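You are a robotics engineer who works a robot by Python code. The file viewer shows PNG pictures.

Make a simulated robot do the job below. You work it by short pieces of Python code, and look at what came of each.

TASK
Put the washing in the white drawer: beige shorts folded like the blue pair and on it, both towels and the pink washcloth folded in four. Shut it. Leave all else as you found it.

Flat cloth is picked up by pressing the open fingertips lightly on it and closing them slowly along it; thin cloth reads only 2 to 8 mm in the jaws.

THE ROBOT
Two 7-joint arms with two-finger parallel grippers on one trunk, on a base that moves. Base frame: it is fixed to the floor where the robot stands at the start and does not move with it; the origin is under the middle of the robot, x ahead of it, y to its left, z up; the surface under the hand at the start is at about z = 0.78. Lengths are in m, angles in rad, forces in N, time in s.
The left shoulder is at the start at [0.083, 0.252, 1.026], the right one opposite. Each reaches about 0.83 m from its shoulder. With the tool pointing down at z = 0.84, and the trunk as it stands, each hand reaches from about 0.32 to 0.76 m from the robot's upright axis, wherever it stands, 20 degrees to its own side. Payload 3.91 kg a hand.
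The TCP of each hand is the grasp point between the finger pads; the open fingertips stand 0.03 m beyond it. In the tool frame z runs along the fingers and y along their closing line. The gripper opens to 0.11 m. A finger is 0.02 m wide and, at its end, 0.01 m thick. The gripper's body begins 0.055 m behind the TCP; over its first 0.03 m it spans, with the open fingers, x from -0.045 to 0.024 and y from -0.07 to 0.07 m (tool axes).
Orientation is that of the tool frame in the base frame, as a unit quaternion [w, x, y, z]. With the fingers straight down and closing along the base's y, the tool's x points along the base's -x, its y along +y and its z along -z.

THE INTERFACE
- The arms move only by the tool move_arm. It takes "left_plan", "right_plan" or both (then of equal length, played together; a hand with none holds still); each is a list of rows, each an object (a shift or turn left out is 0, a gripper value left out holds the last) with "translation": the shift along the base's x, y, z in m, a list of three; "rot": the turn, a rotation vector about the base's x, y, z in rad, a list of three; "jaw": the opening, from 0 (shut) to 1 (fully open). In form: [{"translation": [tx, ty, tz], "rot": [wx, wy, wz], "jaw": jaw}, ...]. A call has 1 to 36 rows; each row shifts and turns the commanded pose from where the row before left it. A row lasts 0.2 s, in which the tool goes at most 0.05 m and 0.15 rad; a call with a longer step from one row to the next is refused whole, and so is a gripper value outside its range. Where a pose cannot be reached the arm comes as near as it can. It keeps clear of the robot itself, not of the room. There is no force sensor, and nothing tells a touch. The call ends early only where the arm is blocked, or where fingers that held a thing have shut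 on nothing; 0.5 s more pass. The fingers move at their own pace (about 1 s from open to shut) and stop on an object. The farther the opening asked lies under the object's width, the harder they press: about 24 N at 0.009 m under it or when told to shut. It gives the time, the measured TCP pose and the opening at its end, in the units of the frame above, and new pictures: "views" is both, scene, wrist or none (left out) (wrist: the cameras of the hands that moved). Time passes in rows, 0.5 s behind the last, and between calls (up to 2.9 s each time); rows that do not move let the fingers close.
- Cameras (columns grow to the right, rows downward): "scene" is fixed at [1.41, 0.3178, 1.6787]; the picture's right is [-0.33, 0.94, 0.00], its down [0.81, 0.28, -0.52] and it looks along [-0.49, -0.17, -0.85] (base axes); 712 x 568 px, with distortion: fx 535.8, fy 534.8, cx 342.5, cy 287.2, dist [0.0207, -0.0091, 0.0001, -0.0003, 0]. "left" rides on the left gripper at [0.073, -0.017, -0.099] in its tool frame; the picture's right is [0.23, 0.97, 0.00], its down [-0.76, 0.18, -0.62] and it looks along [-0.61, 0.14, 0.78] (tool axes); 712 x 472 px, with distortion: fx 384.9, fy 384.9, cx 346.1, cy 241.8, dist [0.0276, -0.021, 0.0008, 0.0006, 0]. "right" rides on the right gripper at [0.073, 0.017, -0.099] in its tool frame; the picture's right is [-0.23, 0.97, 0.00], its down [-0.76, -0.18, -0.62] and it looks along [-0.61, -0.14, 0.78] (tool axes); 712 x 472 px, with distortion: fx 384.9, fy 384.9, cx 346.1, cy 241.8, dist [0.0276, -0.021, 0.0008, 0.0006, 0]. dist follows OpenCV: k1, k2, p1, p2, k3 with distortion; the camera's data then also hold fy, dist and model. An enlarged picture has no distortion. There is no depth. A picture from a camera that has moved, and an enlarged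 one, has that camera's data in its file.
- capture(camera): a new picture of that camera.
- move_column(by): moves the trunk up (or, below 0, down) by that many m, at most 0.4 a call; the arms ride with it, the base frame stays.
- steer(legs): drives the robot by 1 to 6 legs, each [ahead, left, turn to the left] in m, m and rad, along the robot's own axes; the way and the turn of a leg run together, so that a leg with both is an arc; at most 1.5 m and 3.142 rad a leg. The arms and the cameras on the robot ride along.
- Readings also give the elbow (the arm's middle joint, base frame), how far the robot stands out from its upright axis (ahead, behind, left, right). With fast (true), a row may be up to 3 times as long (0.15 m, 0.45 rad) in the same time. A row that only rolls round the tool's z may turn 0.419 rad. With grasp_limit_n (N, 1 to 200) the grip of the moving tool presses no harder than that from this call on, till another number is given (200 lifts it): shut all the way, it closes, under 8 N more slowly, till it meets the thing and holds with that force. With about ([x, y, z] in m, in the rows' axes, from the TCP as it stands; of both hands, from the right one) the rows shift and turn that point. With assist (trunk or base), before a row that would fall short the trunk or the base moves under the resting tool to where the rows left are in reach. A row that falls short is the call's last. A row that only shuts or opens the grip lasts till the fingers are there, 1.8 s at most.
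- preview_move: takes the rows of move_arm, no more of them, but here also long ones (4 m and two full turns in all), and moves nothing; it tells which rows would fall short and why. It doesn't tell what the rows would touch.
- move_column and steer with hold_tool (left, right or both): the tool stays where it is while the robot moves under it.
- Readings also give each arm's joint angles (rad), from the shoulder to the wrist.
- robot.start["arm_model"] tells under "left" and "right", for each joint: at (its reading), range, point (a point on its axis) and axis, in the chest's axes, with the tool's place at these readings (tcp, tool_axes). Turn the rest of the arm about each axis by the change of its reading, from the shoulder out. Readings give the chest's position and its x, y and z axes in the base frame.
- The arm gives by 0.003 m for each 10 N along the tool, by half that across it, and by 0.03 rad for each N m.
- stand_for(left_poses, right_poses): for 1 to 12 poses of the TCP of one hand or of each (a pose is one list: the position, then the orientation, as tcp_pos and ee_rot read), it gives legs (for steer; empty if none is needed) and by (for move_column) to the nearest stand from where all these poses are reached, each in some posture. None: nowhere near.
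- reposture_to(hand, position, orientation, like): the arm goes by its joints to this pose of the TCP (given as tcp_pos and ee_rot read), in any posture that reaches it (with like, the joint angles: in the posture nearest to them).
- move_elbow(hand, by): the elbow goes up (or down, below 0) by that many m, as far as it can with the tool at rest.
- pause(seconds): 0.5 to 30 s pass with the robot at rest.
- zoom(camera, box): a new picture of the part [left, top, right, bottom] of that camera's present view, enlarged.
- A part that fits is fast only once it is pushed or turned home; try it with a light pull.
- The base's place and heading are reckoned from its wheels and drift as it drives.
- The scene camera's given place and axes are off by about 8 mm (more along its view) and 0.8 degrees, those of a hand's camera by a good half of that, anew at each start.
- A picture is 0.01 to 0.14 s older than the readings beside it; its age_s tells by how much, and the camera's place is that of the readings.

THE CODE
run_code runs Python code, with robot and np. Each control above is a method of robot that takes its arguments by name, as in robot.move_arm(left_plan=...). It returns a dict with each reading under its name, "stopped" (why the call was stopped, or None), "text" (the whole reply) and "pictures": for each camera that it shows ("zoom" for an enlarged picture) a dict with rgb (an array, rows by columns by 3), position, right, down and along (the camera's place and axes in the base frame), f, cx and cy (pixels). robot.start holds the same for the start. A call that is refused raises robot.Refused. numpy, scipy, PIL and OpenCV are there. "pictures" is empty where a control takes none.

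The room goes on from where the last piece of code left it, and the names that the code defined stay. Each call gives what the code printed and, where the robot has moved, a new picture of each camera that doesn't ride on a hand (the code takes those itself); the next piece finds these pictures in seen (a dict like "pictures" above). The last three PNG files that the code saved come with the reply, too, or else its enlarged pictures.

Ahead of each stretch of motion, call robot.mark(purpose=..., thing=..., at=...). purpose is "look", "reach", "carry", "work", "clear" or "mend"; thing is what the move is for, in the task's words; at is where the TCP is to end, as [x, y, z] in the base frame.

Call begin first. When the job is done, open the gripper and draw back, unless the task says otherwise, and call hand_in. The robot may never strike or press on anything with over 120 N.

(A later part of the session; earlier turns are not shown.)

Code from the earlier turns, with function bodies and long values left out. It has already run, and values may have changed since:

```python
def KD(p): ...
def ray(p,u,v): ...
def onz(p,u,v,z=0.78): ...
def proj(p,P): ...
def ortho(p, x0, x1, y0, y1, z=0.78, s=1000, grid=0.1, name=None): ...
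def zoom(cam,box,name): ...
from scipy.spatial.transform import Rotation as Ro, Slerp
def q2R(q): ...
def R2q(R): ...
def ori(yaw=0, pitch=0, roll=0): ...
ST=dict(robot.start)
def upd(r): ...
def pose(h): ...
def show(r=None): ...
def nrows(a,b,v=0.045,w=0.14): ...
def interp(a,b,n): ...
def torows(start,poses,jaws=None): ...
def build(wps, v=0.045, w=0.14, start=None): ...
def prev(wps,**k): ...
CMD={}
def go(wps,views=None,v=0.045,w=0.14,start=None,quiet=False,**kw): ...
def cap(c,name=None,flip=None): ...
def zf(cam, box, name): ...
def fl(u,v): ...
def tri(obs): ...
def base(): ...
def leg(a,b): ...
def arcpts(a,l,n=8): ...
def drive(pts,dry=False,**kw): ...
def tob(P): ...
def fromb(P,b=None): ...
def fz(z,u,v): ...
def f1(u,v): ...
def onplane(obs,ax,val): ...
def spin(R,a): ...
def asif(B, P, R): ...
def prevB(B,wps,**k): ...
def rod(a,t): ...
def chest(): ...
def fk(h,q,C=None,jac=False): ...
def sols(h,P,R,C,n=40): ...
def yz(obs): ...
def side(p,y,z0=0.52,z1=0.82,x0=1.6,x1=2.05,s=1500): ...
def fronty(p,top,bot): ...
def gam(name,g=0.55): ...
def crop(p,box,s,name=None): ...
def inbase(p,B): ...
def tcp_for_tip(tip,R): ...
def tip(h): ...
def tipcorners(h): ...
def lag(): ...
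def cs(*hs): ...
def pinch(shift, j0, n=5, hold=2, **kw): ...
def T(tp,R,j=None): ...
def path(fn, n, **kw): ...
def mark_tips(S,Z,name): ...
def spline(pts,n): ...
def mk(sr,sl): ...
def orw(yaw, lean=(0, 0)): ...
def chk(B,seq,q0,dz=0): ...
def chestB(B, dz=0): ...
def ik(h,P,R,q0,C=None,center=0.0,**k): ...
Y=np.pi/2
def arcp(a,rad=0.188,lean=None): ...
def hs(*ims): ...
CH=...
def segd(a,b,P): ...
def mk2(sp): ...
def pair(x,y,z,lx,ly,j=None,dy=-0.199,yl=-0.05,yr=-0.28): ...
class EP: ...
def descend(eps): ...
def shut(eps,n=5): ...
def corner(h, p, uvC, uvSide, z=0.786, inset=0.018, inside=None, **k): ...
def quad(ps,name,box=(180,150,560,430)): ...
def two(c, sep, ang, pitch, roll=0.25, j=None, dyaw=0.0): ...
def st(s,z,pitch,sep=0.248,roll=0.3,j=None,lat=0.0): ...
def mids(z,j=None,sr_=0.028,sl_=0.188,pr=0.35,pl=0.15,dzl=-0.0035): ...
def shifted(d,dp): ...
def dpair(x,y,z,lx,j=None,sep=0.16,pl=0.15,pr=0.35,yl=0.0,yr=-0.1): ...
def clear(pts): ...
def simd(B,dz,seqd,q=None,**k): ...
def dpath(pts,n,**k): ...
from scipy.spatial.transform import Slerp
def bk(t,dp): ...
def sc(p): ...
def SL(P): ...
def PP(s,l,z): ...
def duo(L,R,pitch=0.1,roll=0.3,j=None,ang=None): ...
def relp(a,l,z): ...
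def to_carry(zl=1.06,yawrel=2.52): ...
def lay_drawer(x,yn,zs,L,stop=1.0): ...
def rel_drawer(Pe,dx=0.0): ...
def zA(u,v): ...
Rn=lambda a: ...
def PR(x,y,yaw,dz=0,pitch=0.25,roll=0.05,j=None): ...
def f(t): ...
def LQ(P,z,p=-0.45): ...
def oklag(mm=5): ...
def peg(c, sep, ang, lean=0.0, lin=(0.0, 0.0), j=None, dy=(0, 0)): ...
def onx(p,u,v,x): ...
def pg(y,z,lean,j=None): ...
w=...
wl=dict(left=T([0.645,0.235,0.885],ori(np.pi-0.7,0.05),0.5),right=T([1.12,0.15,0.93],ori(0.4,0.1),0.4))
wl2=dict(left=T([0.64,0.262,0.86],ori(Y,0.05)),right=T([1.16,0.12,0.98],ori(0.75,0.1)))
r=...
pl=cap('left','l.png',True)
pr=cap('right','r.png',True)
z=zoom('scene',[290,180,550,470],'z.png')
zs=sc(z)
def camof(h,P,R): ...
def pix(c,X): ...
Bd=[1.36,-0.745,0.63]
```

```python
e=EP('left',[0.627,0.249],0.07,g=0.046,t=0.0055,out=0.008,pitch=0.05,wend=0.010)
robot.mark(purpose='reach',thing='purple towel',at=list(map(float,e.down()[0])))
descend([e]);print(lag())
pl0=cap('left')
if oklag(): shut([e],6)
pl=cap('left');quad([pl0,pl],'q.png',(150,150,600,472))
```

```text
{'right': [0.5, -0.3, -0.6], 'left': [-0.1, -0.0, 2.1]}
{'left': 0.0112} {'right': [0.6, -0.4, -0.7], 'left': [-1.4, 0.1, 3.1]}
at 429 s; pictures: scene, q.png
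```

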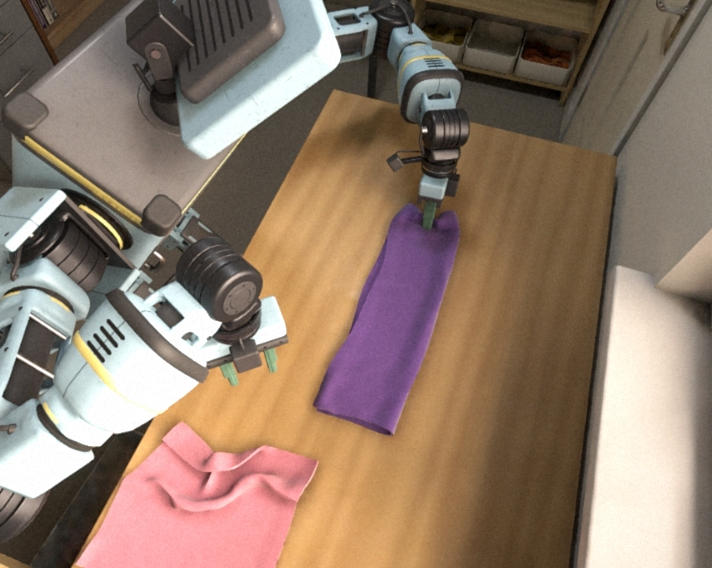

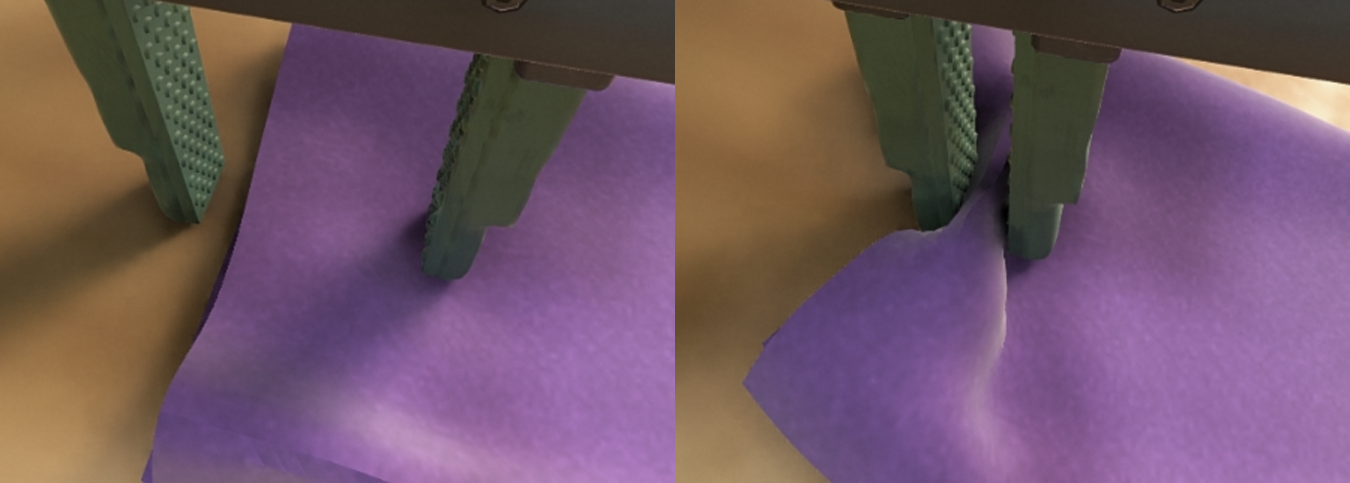

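```python
t0=tip('left');b=base();y0=e.yaw;y1=b[2]+2.52;pc=relp(0.53,0.24,1.29)
sp=spline([[*t0[:2],0.79,0.42,y0,0],[0.70,0.255,0.88,0.3,y0,0],[0.75,0.26,1.01,0.15,y0,0.05],[0.765,0.262,1.14,0.05,y0+0.05,0.12],[0.745,0.268,1.25,0,y0+0.4,0.2],[0.70,0.272,1.285,0,y0+1.1,0.22],[0.675,0.275,1.29,0,y0+1.8,0.22],[*pc,0,y1,0.22]],0)
pR0,RRa=CMD['right'];RRv=ori(b[2]+0.62,-0.1,0.5);pRv=relp(0.605,-0.052,1.02);sl=Slerp([0,1],Ro.concatenate([RRa,RRv]))
ts=np.r_[np.linspace(0,3/7,10)[1:],np.linspace(3/7,4/7,5)[1:],np.linspace(4/7,1,17)[1:]]
w=[]
for i,t in enumerate(ts):
    a=sp(t);s=np.clip((i-12)/15,0,1);s=s*s*(3-2*s)
    w.append(dict(left=T(a[:3],orw(a[4],(a[3],a[5]))),right=(pR0+(pRv-pR0)*s,sl(s)),v=0.0499,w=0.149))
r=prev(w,start=cs())
robot.mark(purpose='carry',thing='purple towel',at=[1.645,-0.40,1.13])
if 'every row is in reach' in r['text']:
    r=go(w[:14],start=cs());print(lag())
    z=zoom('scene',[380,20,620,330],'z.png');gam('z.png',0.7)
```

```text
31 rows: left hand would fall short: row 15, 16, 17, 18, 19, 21, 25 (row 15: joint 1, 6 at its end (1 is at the shoulder); short by 0.018 m and 0.087 rad; the last pose is in reach with the trunk moved by 0.05 m; with assist the robot looks for a place from which the rows are in reach)
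at 429 s; pictures: scene
```

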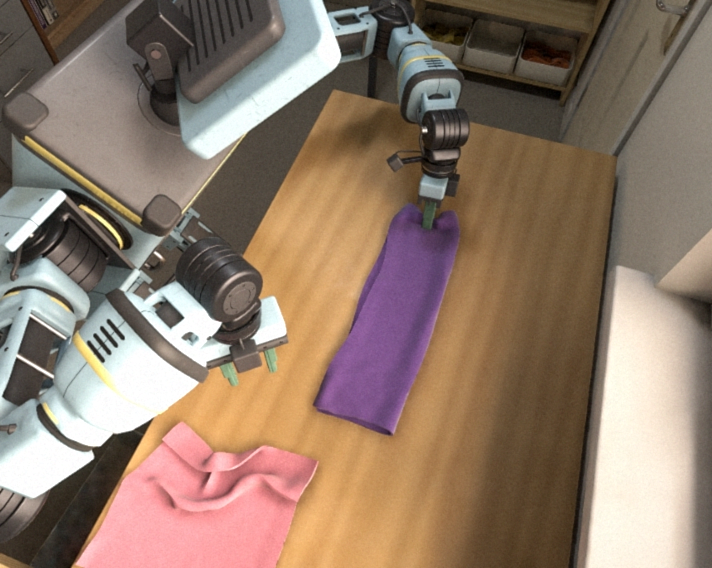

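```python
pc=relp(0.54,0.24,1.275)
sp=spline([[*t0[:2],0.79,0.42,y0,0],[0.70,0.255,0.88,0.3,y0,0],[0.75,0.26,1.01,0.15,y0,0.08],[0.765,0.265,1.14,0.05,y0+0.05,0.22],[0.745,0.275,1.245,0,y0+0.4,0.38],[0.70,0.28,1.272,0,y0+1.1,0.4],[0.675,0.285,1.275,0,y0+1.8,0.4],[*pc,0,y1,0.4]],0)
w=[]
for i,t in enumerate(ts):
    a=sp(t);s=np.clip((i-12)/15,0,1);s=s*s*(3-2*s)
    w.append(dict(left=T(a[:3],orw(a[4],(a[3],a[5]))),right=(pR0+(pRv-pR0)*s,sl(s)),v=0.0499,w=0.149))
r=prev(w,start=cs())
if 'every row is in reach' in r['text']:
    r=go(w,start=cs());print(lag())
    z=zoom('scene',[380,0,620,300],'z.png');gam('z.png',0.7)
    pl=cap('left','l.png',True);pr=cap('right','r.png',True)
```

```text
31 rows: every row is in reach
left [0.6621 0.2776 1.2999] z [ 0.    0.4  -0.92] y [ 0.78 -0.58 -0.25] w 0.0078 elbow [0.501, 0.0459, 1.262] q [2.978, 0.508, -1.477, 1.121, -1.379, 1.998, 0.038]
right [0.9579 0.3365 1.0197] z [-0.36 -0.33 -0.87] y [-0.77 -0.43  0.48] w 0.0442 elbow [1.1491, 0.13, 1.0989] q [2.327, 0.091, -1.319, 0.674, -1.141, 1.936, -2.976]
t 436.1 base [0.8718, -0.2646, 1.515] out [0.73, 0.32, 0.46, 0.33] chest [0.8756, -0.1993, 1.0477] [-0.299, 0.215]
{'right': [0.4, -0.1, -0.3], 'left': [-0.2, 1.3, -2.7]}
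at 438 s; pictures: scene, z.png, l.png, r.png
```

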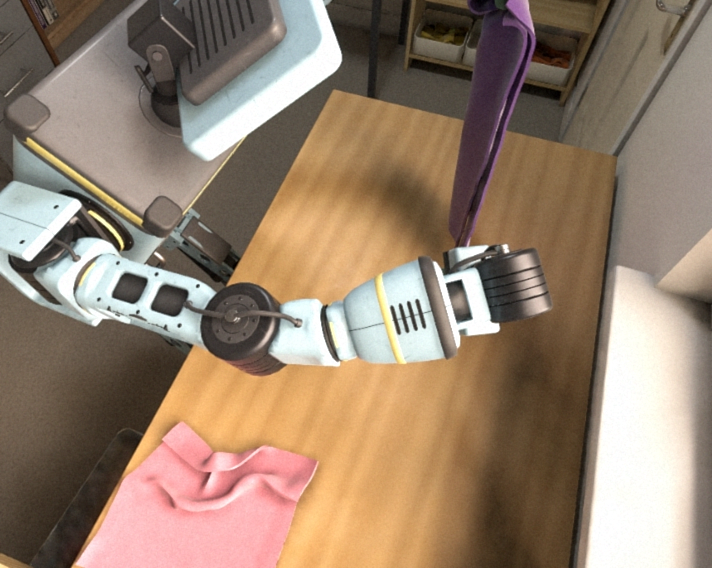

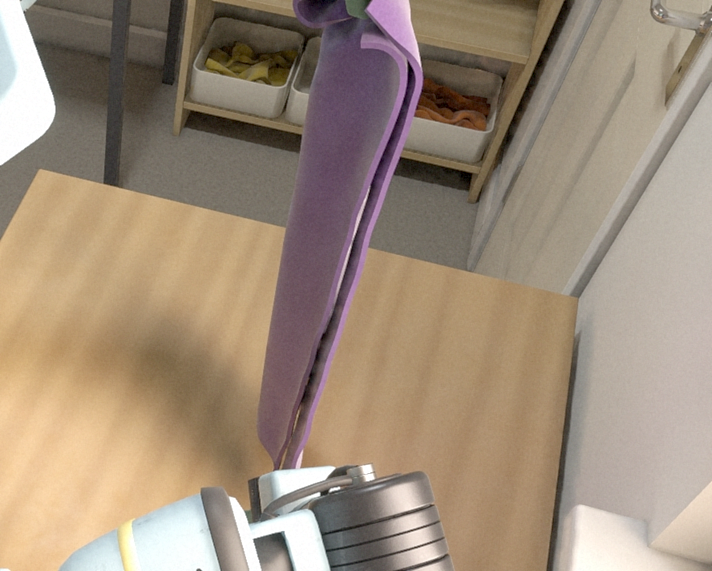

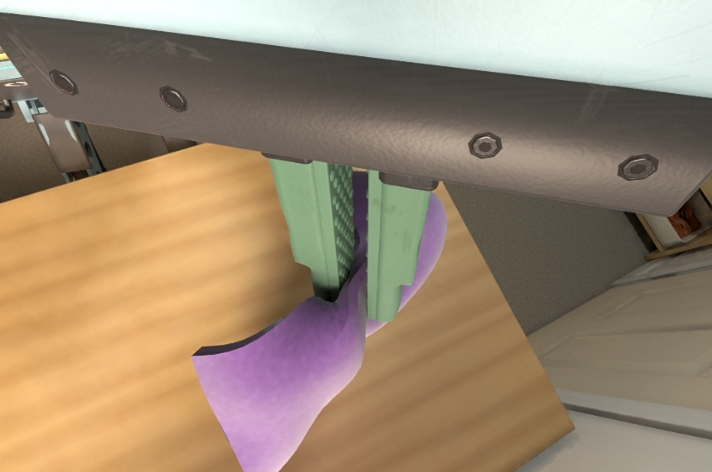

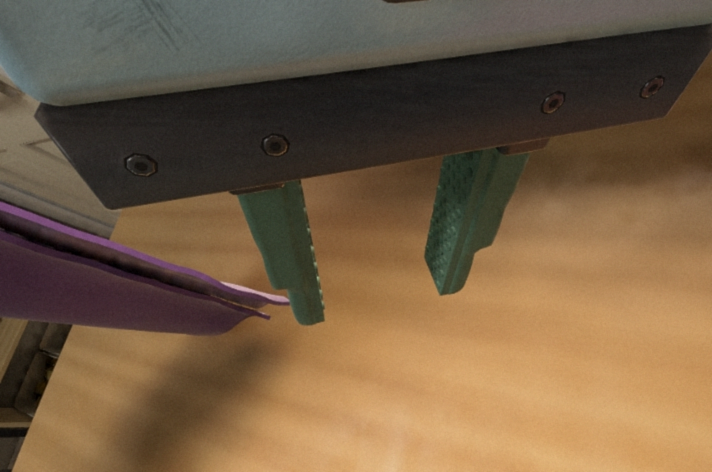

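```python
tl=tip('left');ex=np.array([np.cos(y1+np.pi),np.sin(y1+np.pi)])
def onvert(p,u,v,xy):
    a=onz(p,u,v,0.5);c=np.array(p['position']);d=a-c;t=((np.array(xy)-c[:2])@d[:2])/(d[:2]@d[:2]);X=c+t*d;return X,np.linalg.norm(X[:2]-xy)
print(tl,onvert(pr,*fl(288,300),tl[:2]+0.07*ex),onvert(pr,*fl(225,334),tl[:2]-0.07*ex))
print(tri([(pr,*fl(228,333)),(sc(z),260,440)]))
robot.mark(purpose='carry',thing='purple towel',at=[1.645,-0.40,1.13])
drive([[0.87,-0.55,1.05],[1.03,-0.735,0.8],[1.36,-0.76,0.62]])
CMD['left']=pose('left');CMD['right']=pose('right')
pl=cap('left','l.png',True);pr=cap('right','r.png',True)
```

```text
[0.66211967 0.28957868 1.27239526] (array([0.70604358, 0.34447896, 0.74306925]), np.float64(0.0003590398523908024)) (array([0.61665567, 0.28776935, 0.73802577]), np.float64(0.052759485135208624))
(array([0.62407609, 0.30119391, 0.74119015]), [0.0112, 0.0112])
left [ 1.6482 -0.261   1.2997] z [ 0.32  0.24 -0.92] y [ 0.03 -0.97 -0.24] w 0.0076 elbow [1.3661, -0.277, 1.261] q [2.978, 0.511, -1.475, 1.124, -1.375, 1.995, 0.045]
right [ 1.8777 -0.4569  1.0191] z [-0.48  0.07 -0.87] y [-0.81  0.34  0.48] w 0.0442 elbow [1.8329, -0.7339, 1.099] q [2.327, 0.089, -1.321, 0.67, -1.141, 1.936, -2.978]
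t 445.1 base [1.3532, -0.7617, 0.609] out [0.74, 0.32, 0.46, 0.33] chest [1.4056, -0.7236, 1.0477] [-0.298, 0.217]
at 446 s; pictures: scene, l.png, r.png
```

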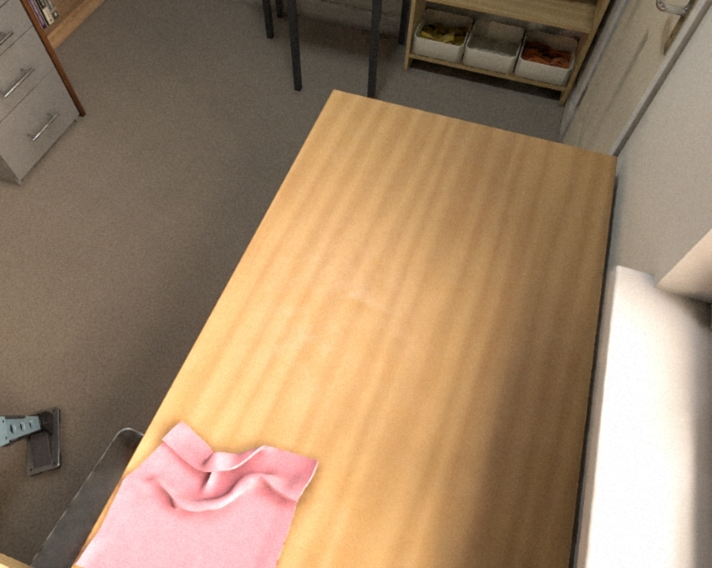

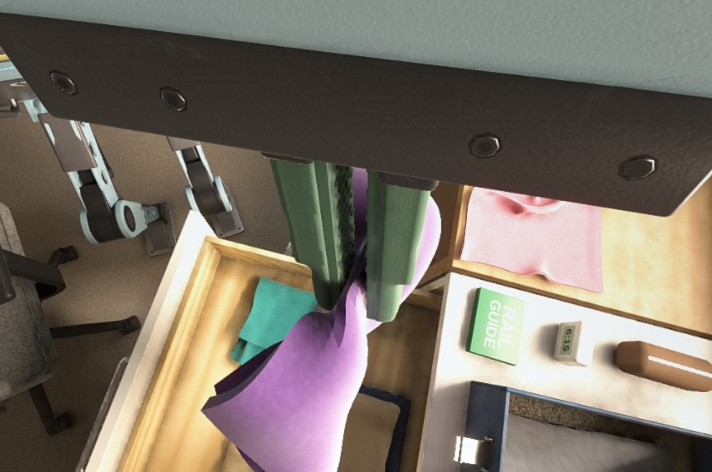

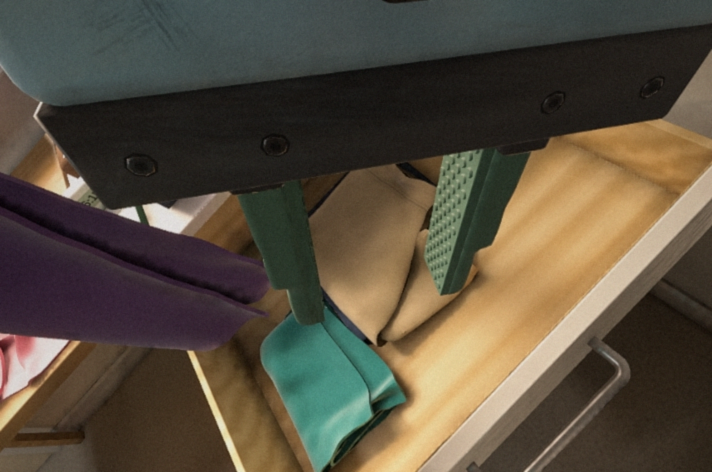

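```python
for n_,uv,z_ in [('3rd corner',(407,400),0.578),('fold free end',(320,471),0.585),('fold nose',(262,350),0.59),('top corner',(375,412),0.59),('blue near',(380,346),0.59),('panel top',(420,470),0.765)]:
    print(n_,onz(pr,*fl(*uv),z_).round(3))
for n_,uv,z_ in [('3rd corner',(231,356),0.578),('fold free end',(260,277),0.585),('blue far fold',(410,401),0.586),('front inner top',(207,238),0.72),('unit corner',(450,272),0.777)]:
    print('L',n_,onz(pl,*fl(*uv),z_).round(3))
tl=tip('left');print(tl)
print(onvert(pr,*fl(267,313),tl[:2]+[0.07,-0.005]),onvert(pr,*fl(197,350),tl[:2]+[-0.065,0]))
zf('right',[150,220,450,472],'z.png');gam('z.png',0.7)
```

```text
3rd corner [ 1.733 -0.396  0.578]
fold free end [ 1.577 -0.388  0.585]
fold nose [ 1.581 -0.18   0.59 ]
top corner [ 1.69  -0.382  0.59 ]
blue near [ 1.75  -0.318  0.59 ]
panel top [ 1.761 -0.488  0.765]
L 3rd corner [ 1.733 -0.392  0.578]
L fold free end [ 1.57  -0.389  0.585]
L blue far fold [ 1.73  -0.02   0.586]
L front inner top [ 1.547 -0.479  0.72 ]
L unit corner [ 1.499 -0.051  0.777]
[ 1.65775959 -0.25377526  1.27219696]
(array([ 1.71253938, -0.269043  ,  0.77393443]), np.float64(0.018359779898601238)) (array([ 1.611656  , -0.23594161,  0.7745679 ]), np.float64(0.025982945999800906))
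at 449 s; pictures: z.png
```

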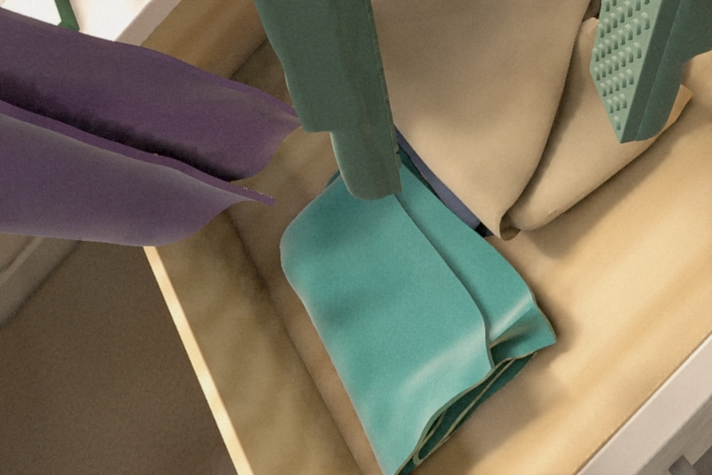

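```python
def LL(x,y,z,lx,ly,yaw=np.pi,j=None): return dict(left=T([x,y,z],orw(yaw,(lx,ly)),j))
sp=spline([[*tl,0.32,0.24],[1.652,-0.28,1.22,0.28,0.18],[1.648,-0.33,1.165,0.24,0.1],[1.645,-0.375,1.13,0.22,0.05]],0)
w=path(lambda t:LL(*sp(t*t*(3-2*t))),9)
r=prev(w,start=cs('left'))
if 'every row is in reach' in r['text']:
    r=go(w,start=cs('left'));print(lag())
    robot.pause(seconds=0.8)
    pl=cap('left','l.png',True);pr2=cap('right','r.png',True)
```

```text
9 rows: every row is in reach
left [ 1.6383 -0.3774  1.1592] z [ 0.22  0.05 -0.97] y [ 0.   -1.   -0.05] w 0.0074 elbow [1.3651, -0.235, 1.2069] q [2.78, 0.63, -1.405, 1.73, -1.124, 1.826, 0.606]
right [ 1.8777 -0.4571  1.0194] z [-0.48  0.07 -0.87] y [-0.81  0.34  0.48] w 0.0442 elbow [1.8329, -0.7339, 1.099] q [2.327, 0.091, -1.321, 0.67, -1.141, 1.937, -2.978]
t 454.9 base [1.3534, -0.7617, 0.609] out [0.74, 0.32, 0.5, 0.33] chest [1.4054, -0.7238, 1.0478] [-0.298, 0.217]
{'right': [0.0, -0.2, 0.3], 'left': [-0.2, -0.9, -0.0]}
at 457 s; pictures: scene, l.png, r.png
```

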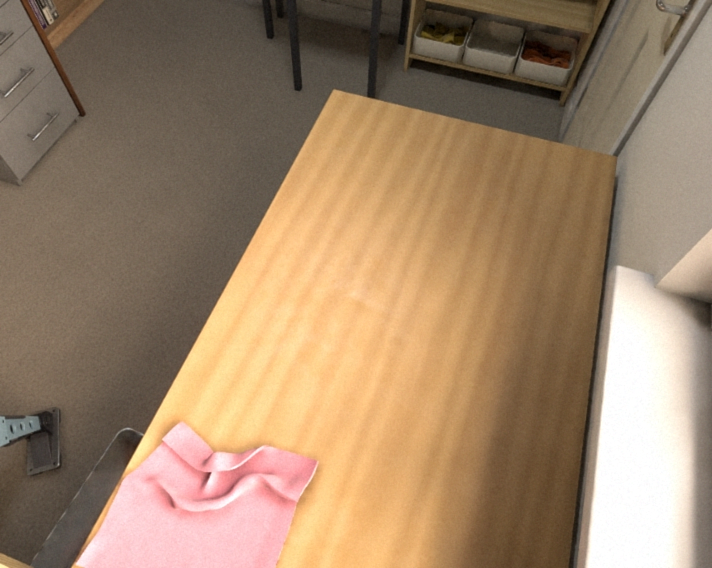

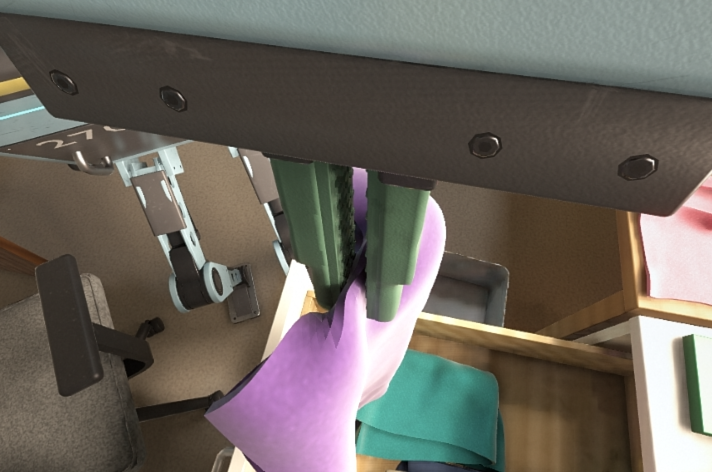

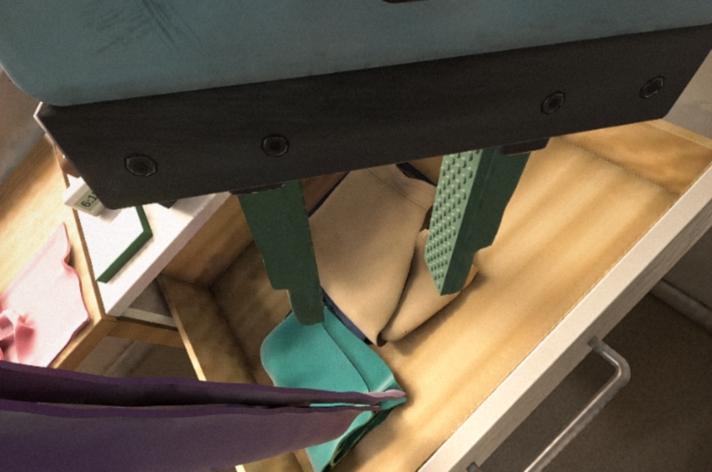

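```python
t2=tip('left');q=dict(pr);q['position']=np.array(pr['position'])+(t2-tl)
zz=zf('right',[230,340,450,472],'z.png');gam('z.png',0.6)
for n_,a,b in [('near corner',(266,314),(381,408)),('far corner',(278,273),(404,394)),('fold end',(215,348),(335,441))]:
    t_=tri([(q,*fl(*a)),(pr2,*fl(*b))]);print(n_,t_[0].round(3),t_[1])
```

```text
near corner [ 1.712 -0.4    0.645] [0.0075, 0.0075]
far corner [ 1.767 -0.42   0.704] [0.0027, 0.0027]
fold end [ 1.648 -0.395  0.658] [0.0061, 0.0061]
at 459 s; pictures: z.png
```

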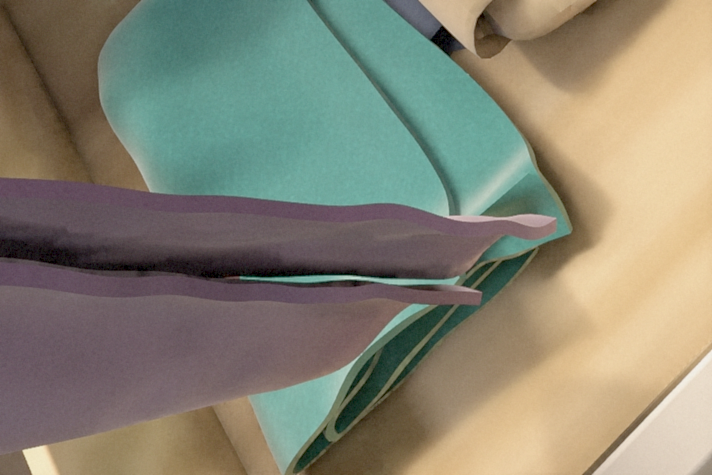

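```python
sp=spline([[1.645,-0.375,1.13,0.22,0.05],[1.645,-0.372,1.10,0.2,0.05],[1.645,-0.348,1.068,0.17,0.05],[1.645,-0.30,1.028,0.13,0.05],[1.645,-0.235,0.968,0.08,0.08]],0)
w=path(lambda t:LL(*sp(t)),10)
robot.mark(purpose='work',thing='purple towel',at=[1.645,-0.35,0.65])
r=go(w,start=cs('left'),quiet=True);print(lag())
pl=cap('left','l.png',True);pr=cap('right','r.png',True);zz=zf('right',[200,290,450,472],'z.png');gam('z.png',0.6)
```

```text
{'right': [0.0, 0.0, 0.3], 'left': [-0.9, -0.1, -0.4]}
at 463 s; pictures: scene, l.png, r.png, z.png
```

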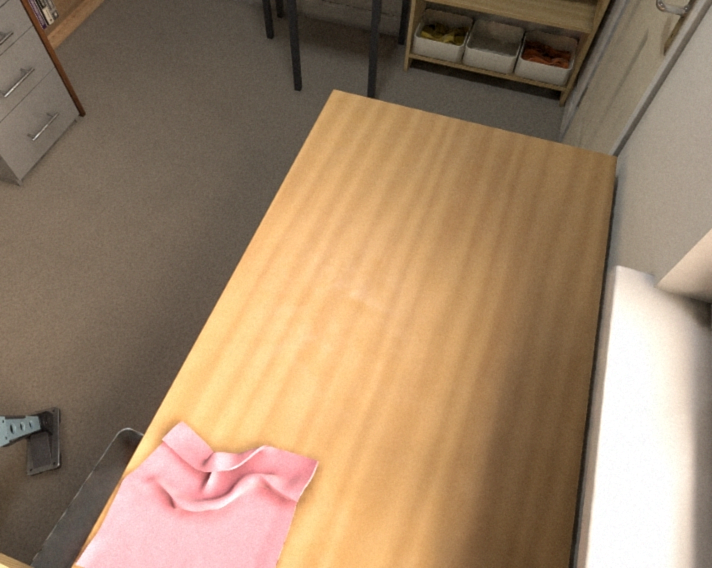

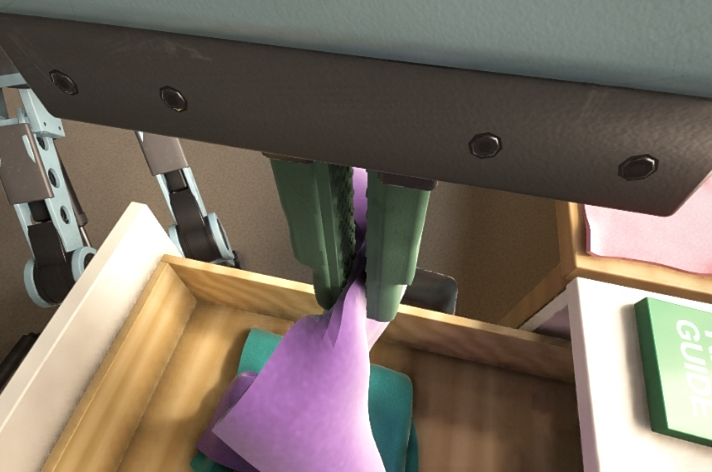

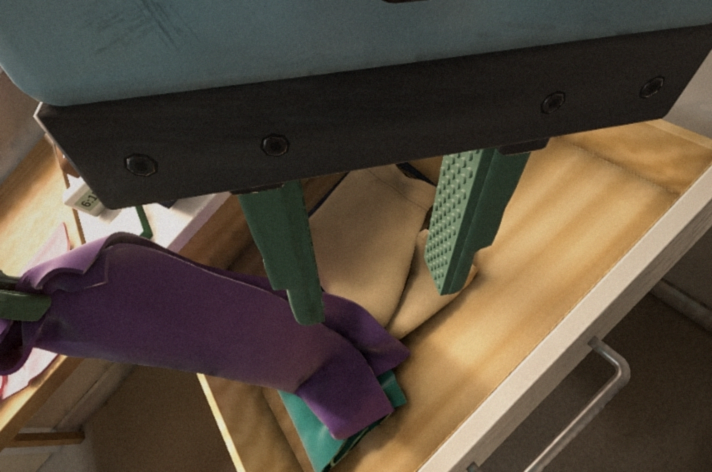

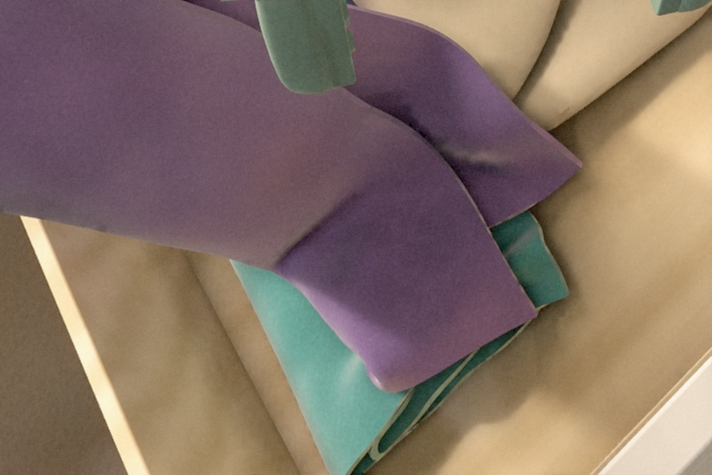

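```python
def zB(u,v): return fl(200+u*250/712,290+v*250/712)
for n_,uv,z_ in [('upper corner',(535,317),0.598),('lower corner',(582,166),0.595),('fold end',(385,390),0.605),('fold bend',(278,270),0.60),('lower edge',(490,228),0.592),('lower side',(460,45),0.62),('upper side',(425,140),0.615)]:
    print(n_,onz(pr,*zB(*uv),z_).round(3))
zf('right',[0,200,330,420],'z2.png');gam('z2.png',0.55)
```

```text
upper corner [ 1.716 -0.385  0.598]
lower corner [ 1.778 -0.347  0.595]
fold end [ 1.637 -0.364  0.605]
fold bend [ 1.614 -0.277  0.6  ]
lower edge [ 1.721 -0.337  0.592]
lower side [ 1.77  -0.266  0.62 ]
upper side [ 1.725 -0.288  0.615]
at 464 s; pictures: z2.png
```

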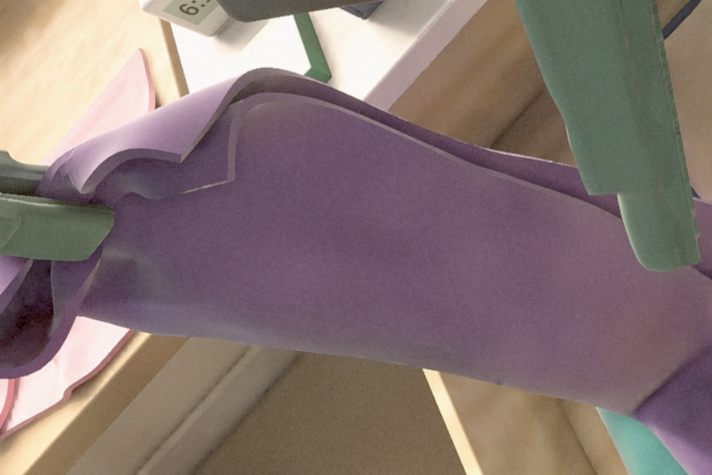

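```python
robot.mark(purpose='mend',thing='purple towel',at=[1.635,-0.37,1.16])
go([LL(1.64,-0.28,1.01,0.03,0.05),LL(1.635,-0.33,1.04,-0.03,0.03)],start=cs('left'),quiet=True)
r=upd(robot.move_column(by=0.12));CMD['left']=pose('left');CMD['right']=pose('right');show()
w=[dict(LL(1.635,-0.365,1.15,-0.08,0.0),v=0.02)]
r=prev(w,start=cs('left'))
if 'every row is in reach' in r['text']:
    go(w,start=cs('left'),quiet=True)
robot.pause(seconds=0.6)
pl=cap('left','l.png',True);pr=cap('right','r.png',True);zz=zf('right',[100,250,450,472],'z.png');gam('z.png',0.6)
```

```text
left [ 1.636  -0.3305  1.1884] z [-0.03  0.03 -1.  ] y [-0.   -1.   -0.03] w 0.0074 elbow [1.382, -0.226, 1.252] q [2.325, 0.621, -1.326, 1.644, -1.276, 2.005, 0.499]
right [ 1.8649 -0.4657  1.1949] z [-0.41  0.12 -0.9 ] y [-0.85  0.31  0.43] w 0.0442 elbow [1.798, -0.7342, 1.2461] q [2.244, 0.024, -1.141, 0.56, -1.332, 2.014, -3.014]
t 467.3 base [1.3535, -0.7617, 0.609] out [0.7, 0.28, 0.5, 0.32] chest [1.3869, -0.7367, 1.1636] [-0.418, 0.097]
2 rows: every row is in reach
at 471 s; pictures: scene, l.png, r.png, z.png
```

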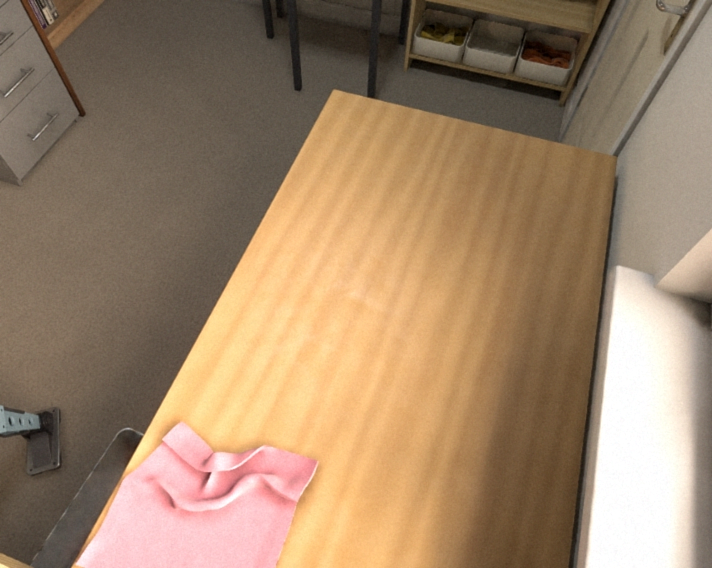

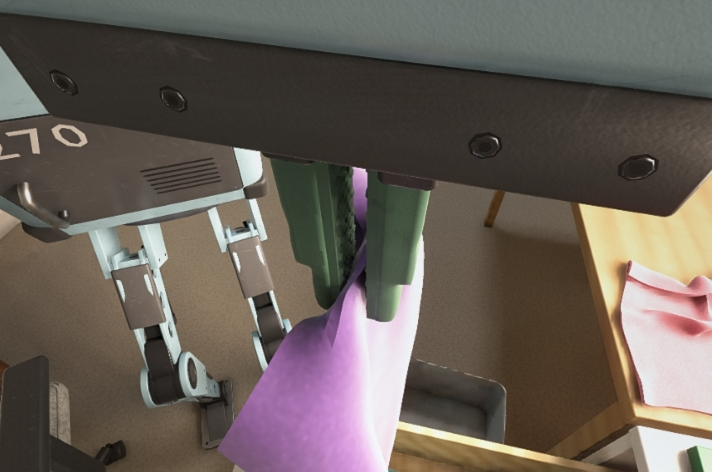

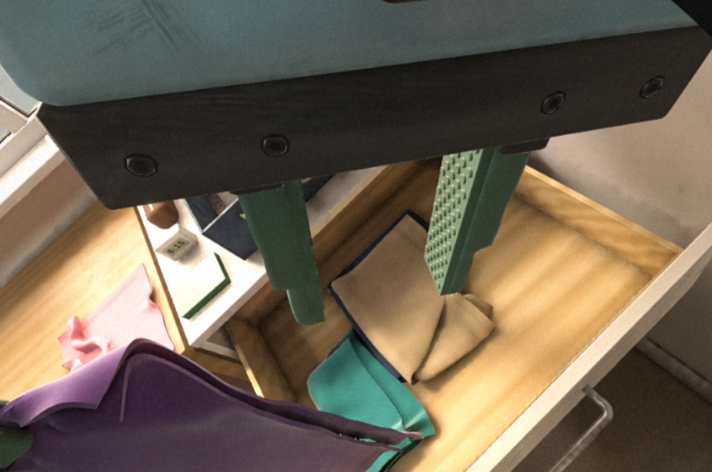

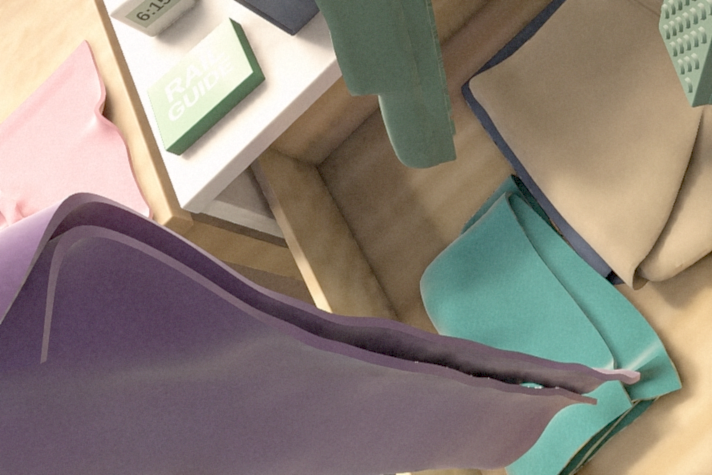

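```python
sp=spline([[1.635,-0.365,1.15,-0.08,0.0],[1.635,-0.372,1.10,-0.08,0.0],[1.635,-0.352,1.068,-0.08,0.02],[1.635,-0.305,1.028,-0.07,0.05],[1.635,-0.24,0.968,-0.06,0.08]],0)
w=path(lambda t:LL(*sp(t)),12)
pR0,RRa=CMD['right'];RRv=ori(1.2,-0.2,0.45);sl=Slerp([0,1],Ro.concatenate([RRa,RRv]))
for i in range(12): w[i]['right']=(pR0+(np.array([1.865,-0.47,1.06])-pR0)*min(1,(i+1)/8),sl(min(1,(i+1)/8)))
r=prev(w,start=cs())
robot.mark(purpose='work',thing='purple towel',at=[1.635,-0.35,0.65])
if 'every row is in reach' in r['text']:
    r=go(w,start=cs());print(lag())
pl=cap('left','l.png',True);pr=cap('right','r.png',True);zz=zf('right',[200,290,450,472],'z.png');gam('z.png',0.6)
```

```text
12 rows: every row is in reach
left [ 1.636  -0.2426  0.9995] z [-0.06  0.08 -1.  ] y [ 0.   -1.   -0.08] w 0.0072 elbow [1.3441, -0.202, 1.2079] q [2.243, 0.773, -1.798, 1.684, -1.47, 1.569, 0.288]
right [ 1.8635 -0.4703  1.0614] z [-0.47 -0.01 -0.88] y [-0.81  0.4   0.43] w 0.0442 elbow [1.8168, -0.7399, 1.167] q [2.012, 0.073, -1.213, 0.7, -1.361, 1.953, -2.946]
t 477.0 base [1.3534, -0.7617, 0.609] out [0.72, 0.28, 0.54, 0.33] chest [1.3866, -0.7368, 1.1633] [-0.418, 0.097]
{'right': [-1.5, -0.3, 1.4], 'left': [-0.8, -0.2, 1.6]}
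at 478 s; pictures: scene, l.png, r.png, z.png
```

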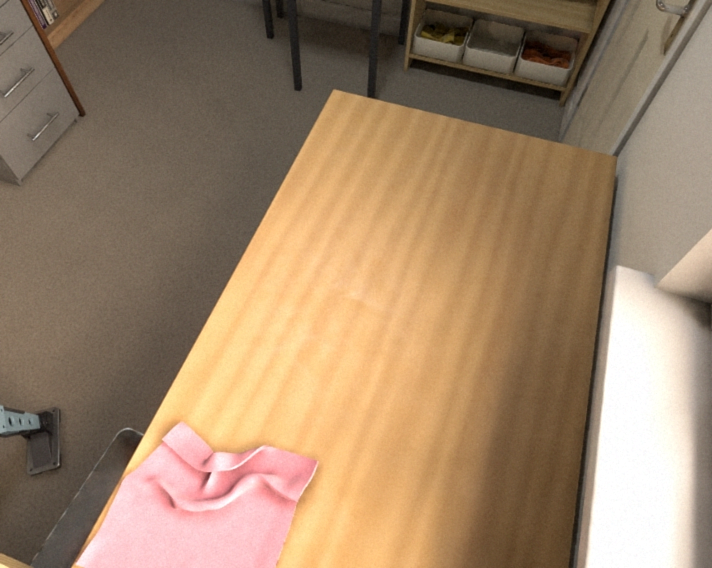

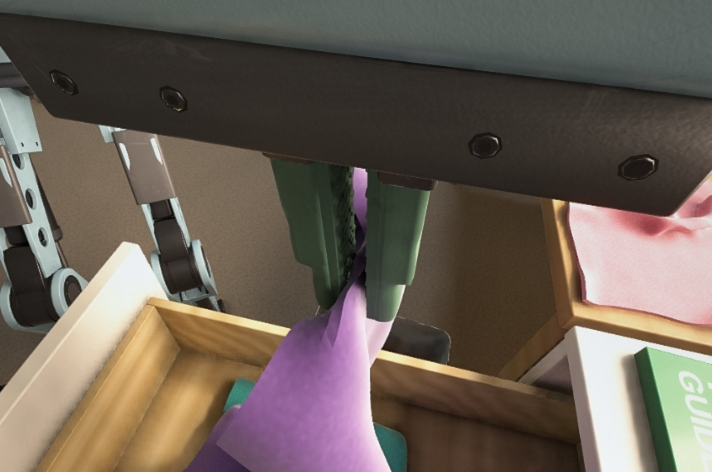

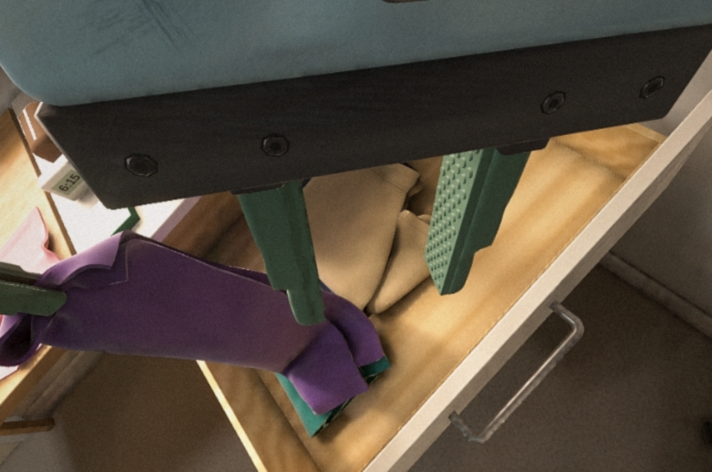

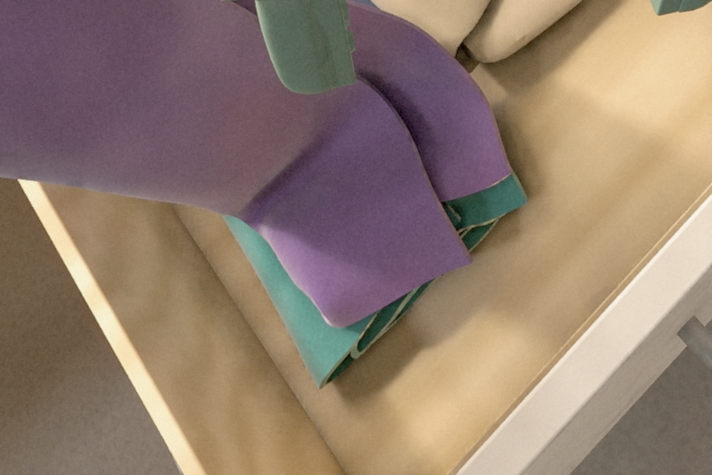

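```python
for n_,uv,z_ in [('upper corner',(472,262),0.598),('lower corner',(513,173),0.59),('fold end',(338,326),0.605),('fold bend',(255,228),0.60),('lower edge',(443,203),0.592),('lower side',(470,70),0.61),('upper side',(400,120),0.615),('green 3rd',(527,203),0.578),('green fold',(320,388),0.58)]:
    print(n_,onz(pr,*zB(*uv),z_).round(3))
```

```text
upper corner [ 1.691 -0.392  0.598]
lower corner [ 1.735 -0.372  0.59 ]
fold end [ 1.615 -0.369  0.605]
fold bend [ 1.602 -0.295  0.6  ]
lower edge [ 1.695 -0.358  0.592]
lower side [ 1.756 -0.321  0.61 ]
upper side [ 1.71  -0.315  0.615]
green 3rd [ 1.728 -0.386  0.578]
green fold [ 1.576 -0.379  0.58 ]
at 478 s; pictures: none, as the robot has not moved
```

```python
zz=zf('right',[270,320,400,440],'z.png');gam('z.png',0.55)
zz=zf('left',[170,370,300,472],'z2.png');gam('z2.png',0.6)
```

```text
at 479 s; pictures: z.png, z2.png
```

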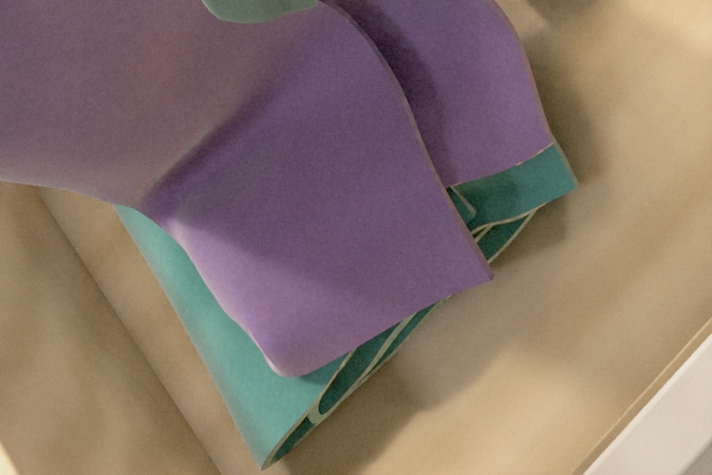

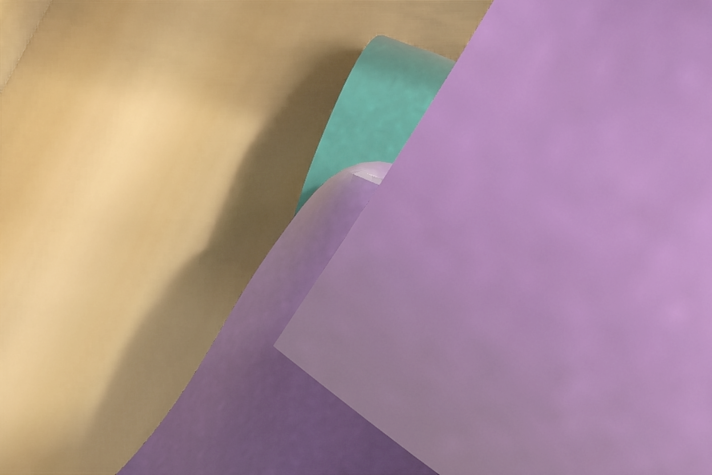

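```python
robot.mark(purpose='mend',thing='purple towel',at=[0.62,0.25,1.32])
b=base();pc=relp(0.53,0.27,1.30)
sp=spline([[1.635,-0.24,0.968,-0.06,0.08,np.pi],[1.635,-0.30,1.07,-0.03,0.05,np.pi],[1.635,-0.29,1.18,0.08,0.08,np.pi-0.3],[1.635,-0.26,1.27,0.18,0.14,np.pi-0.9],[*pc,0.22,0.16,np.pi-1.5]],0)
w=path(lambda t:LL(*sp(t)),16)
pR0,RRa=CMD['right'];RRv=ori(b[2]+0.1,0.15,0.05);sl=Slerp([0,1],Ro.concatenate([RRa,RRv]))
for i in range(16): w[i]['right']=(pR0+(relp(0.53,-0.12,1.10)-pR0)*min(1,(i+1)/10),sl(min(1,(i+1)/10)))
q_,e_,pts_=ik('right',relp(0.53,-0.12,1.10),RRv,np.array(ST['right_joint angles']),chestB(b,0.115));print(pts_[3],min(segd(pts_[1],pts_[3],CH),segd(pts_[3],pts_[5],CH)))
r=prev(w,start=cs())
```

```text
[ 1.87481912 -0.86105105  1.1587046 ] 0.19641448095648742
23 rows: every row is in reach
at 479 s; pictures: scene
```

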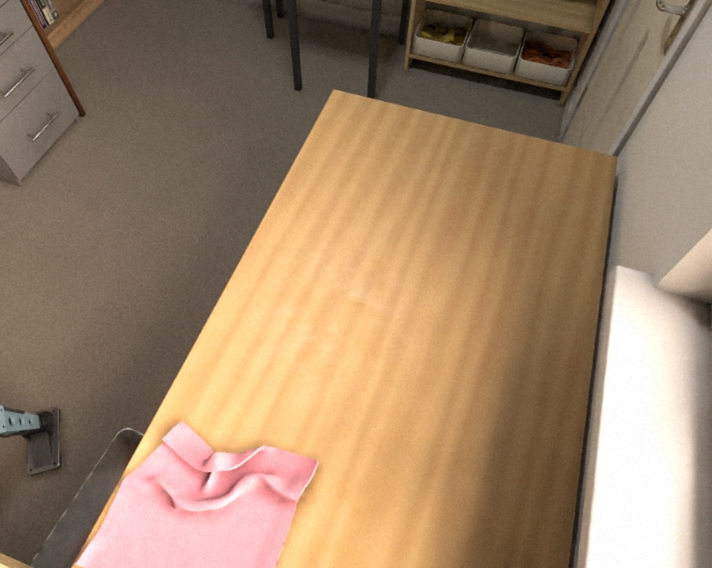

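```python
r=go(w,start=cs(),quiet=True);print(lag())
pl=cap('left','l.png',True)
if oklag():
    drive([[0.97,-0.72,0.95],[0.85,-0.47,1.2],[0.865,-0.265,1.27]])
    CMD['left']=pose('left');CMD['right']=pose('right')
    z=zoom('scene',[350,0,600,340],'z.png');gam('z.png',0.7)
```

```text
{'right': [-0.9, -0.3, 1.4], 'left': [-0.2, -0.6, 2.4]}
left [0.7588 0.3032 1.3302] z [ 0.06  0.26 -0.96] y [-0.73 -0.65 -0.22] w 0.007 elbow [0.5401, 0.1228, 1.3248] q [2.625, 0.642, -1.407, 1.3, -1.391, 2.007, -1.388]
right [1.1349 0.2005 1.1006] z [-0.02  0.16 -0.99] y [-0.98  0.18  0.05] w 0.0442 elbow [1.346, -0.04, 1.196] q [2.112, 0.518, -1.319, 1.658, -1.559, 1.745, -2.101]
t 491.8 base [0.8681, -0.2727, 1.282] out [0.57, 0.28, 0.5, 0.46] chest [0.8802, -0.2338, 1.1646] [-0.418, 0.096]
at 492 s; pictures: scene, l.png, z.png
```

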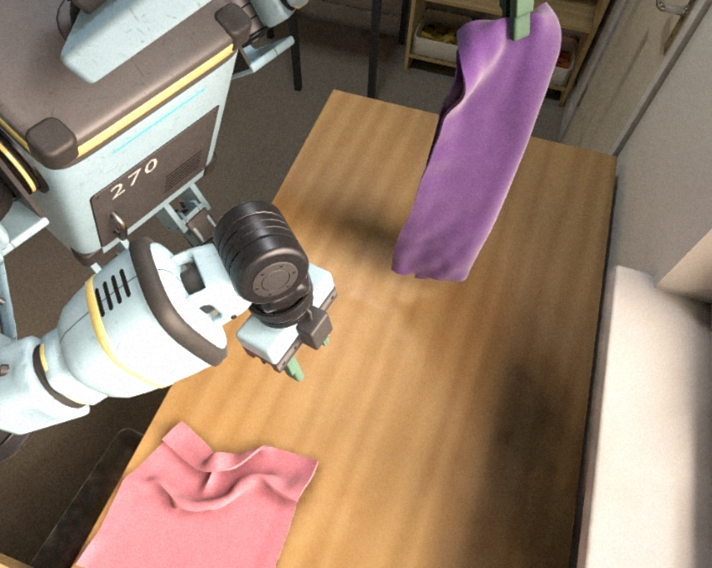

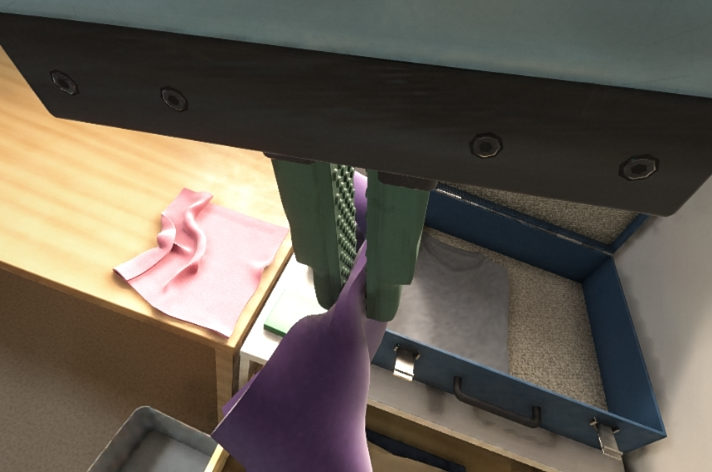

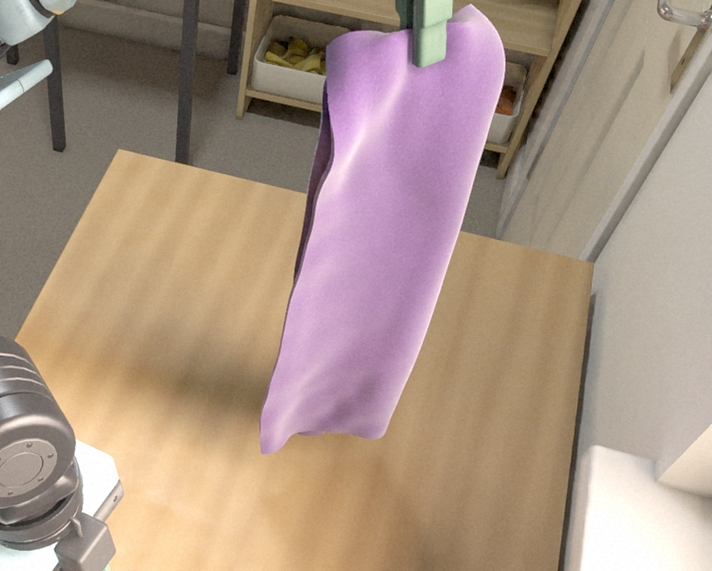

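```python
tl=tip('left');ya=1.282+np.pi-1.5-0.609;print(ya,tl)
ph=1.45;uu=np.array([np.sin(ph),-np.cos(ph)]);ff=np.array([np.cos(ph),np.sin(ph)]);S0=np.array([0.58,0.29])
def LS(l,z,lu,lf,yaw=ph,j=None,f=0.0): return dict(left=T([*(S0+l*uu+f*ff),z],orw(yaw,tuple(lu*uu+lf*ff)),j))
sp=spline([[0.18,1.30,0.03,0.27,ya,0.04],[0.08,1.30,0.0,0.25,1.85,0.02],[0.0,1.29,0,0.22,ph,0.0]],0)
w=path(lambda t:(lambda a:LS(*a[:5],f=a[5]))(sp(t*t*(3-2*t))),9)
sp=spline([[0.0,1.29,0,0.22],[0.02,1.255,0,0.17],[0.10,1.20,0,0.1],[0.22,1.11,0,0.06],[0.35,1.01,0,0.05],[0.44,0.95,0,0.05]],0)
w+=path(lambda t:LS(*sp(t)),16)
pR0,RRa=CMD['right'];RRv=ori(0.9,0.15,0.05);sl=Slerp([0,1],Ro.concatenate([RRa,RRv]))
for i in range(len(w)): s=min(1,(i+1)/12);w[i]['right']=(pR0+(np.array([1.28,0.03,1.05])-pR0)*s,sl(s))
r=prev(w,start=cs())
robot.mark(purpose='work',thing='purple towel',at=list(map(float,w[-1]['left'][0])))
if 'every row is in reach' in r['text']:
    r=go(w,start=cs(),quiet=True);print(lag())
    z=zoom('scene',[360,180,540,380],'z.png');gam('z.png',0.7);pl=cap('left','l.png',True)
```

```text
2.314592653589793 [0.76073933 0.31092035 1.30127535]
29 rows: every row is in reach
{'right': [-0.4, -0.5, 0.7], 'left': [0.7, -0.5, -0.2]}
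at 503 s; pictures: scene, z.png, l.png
```

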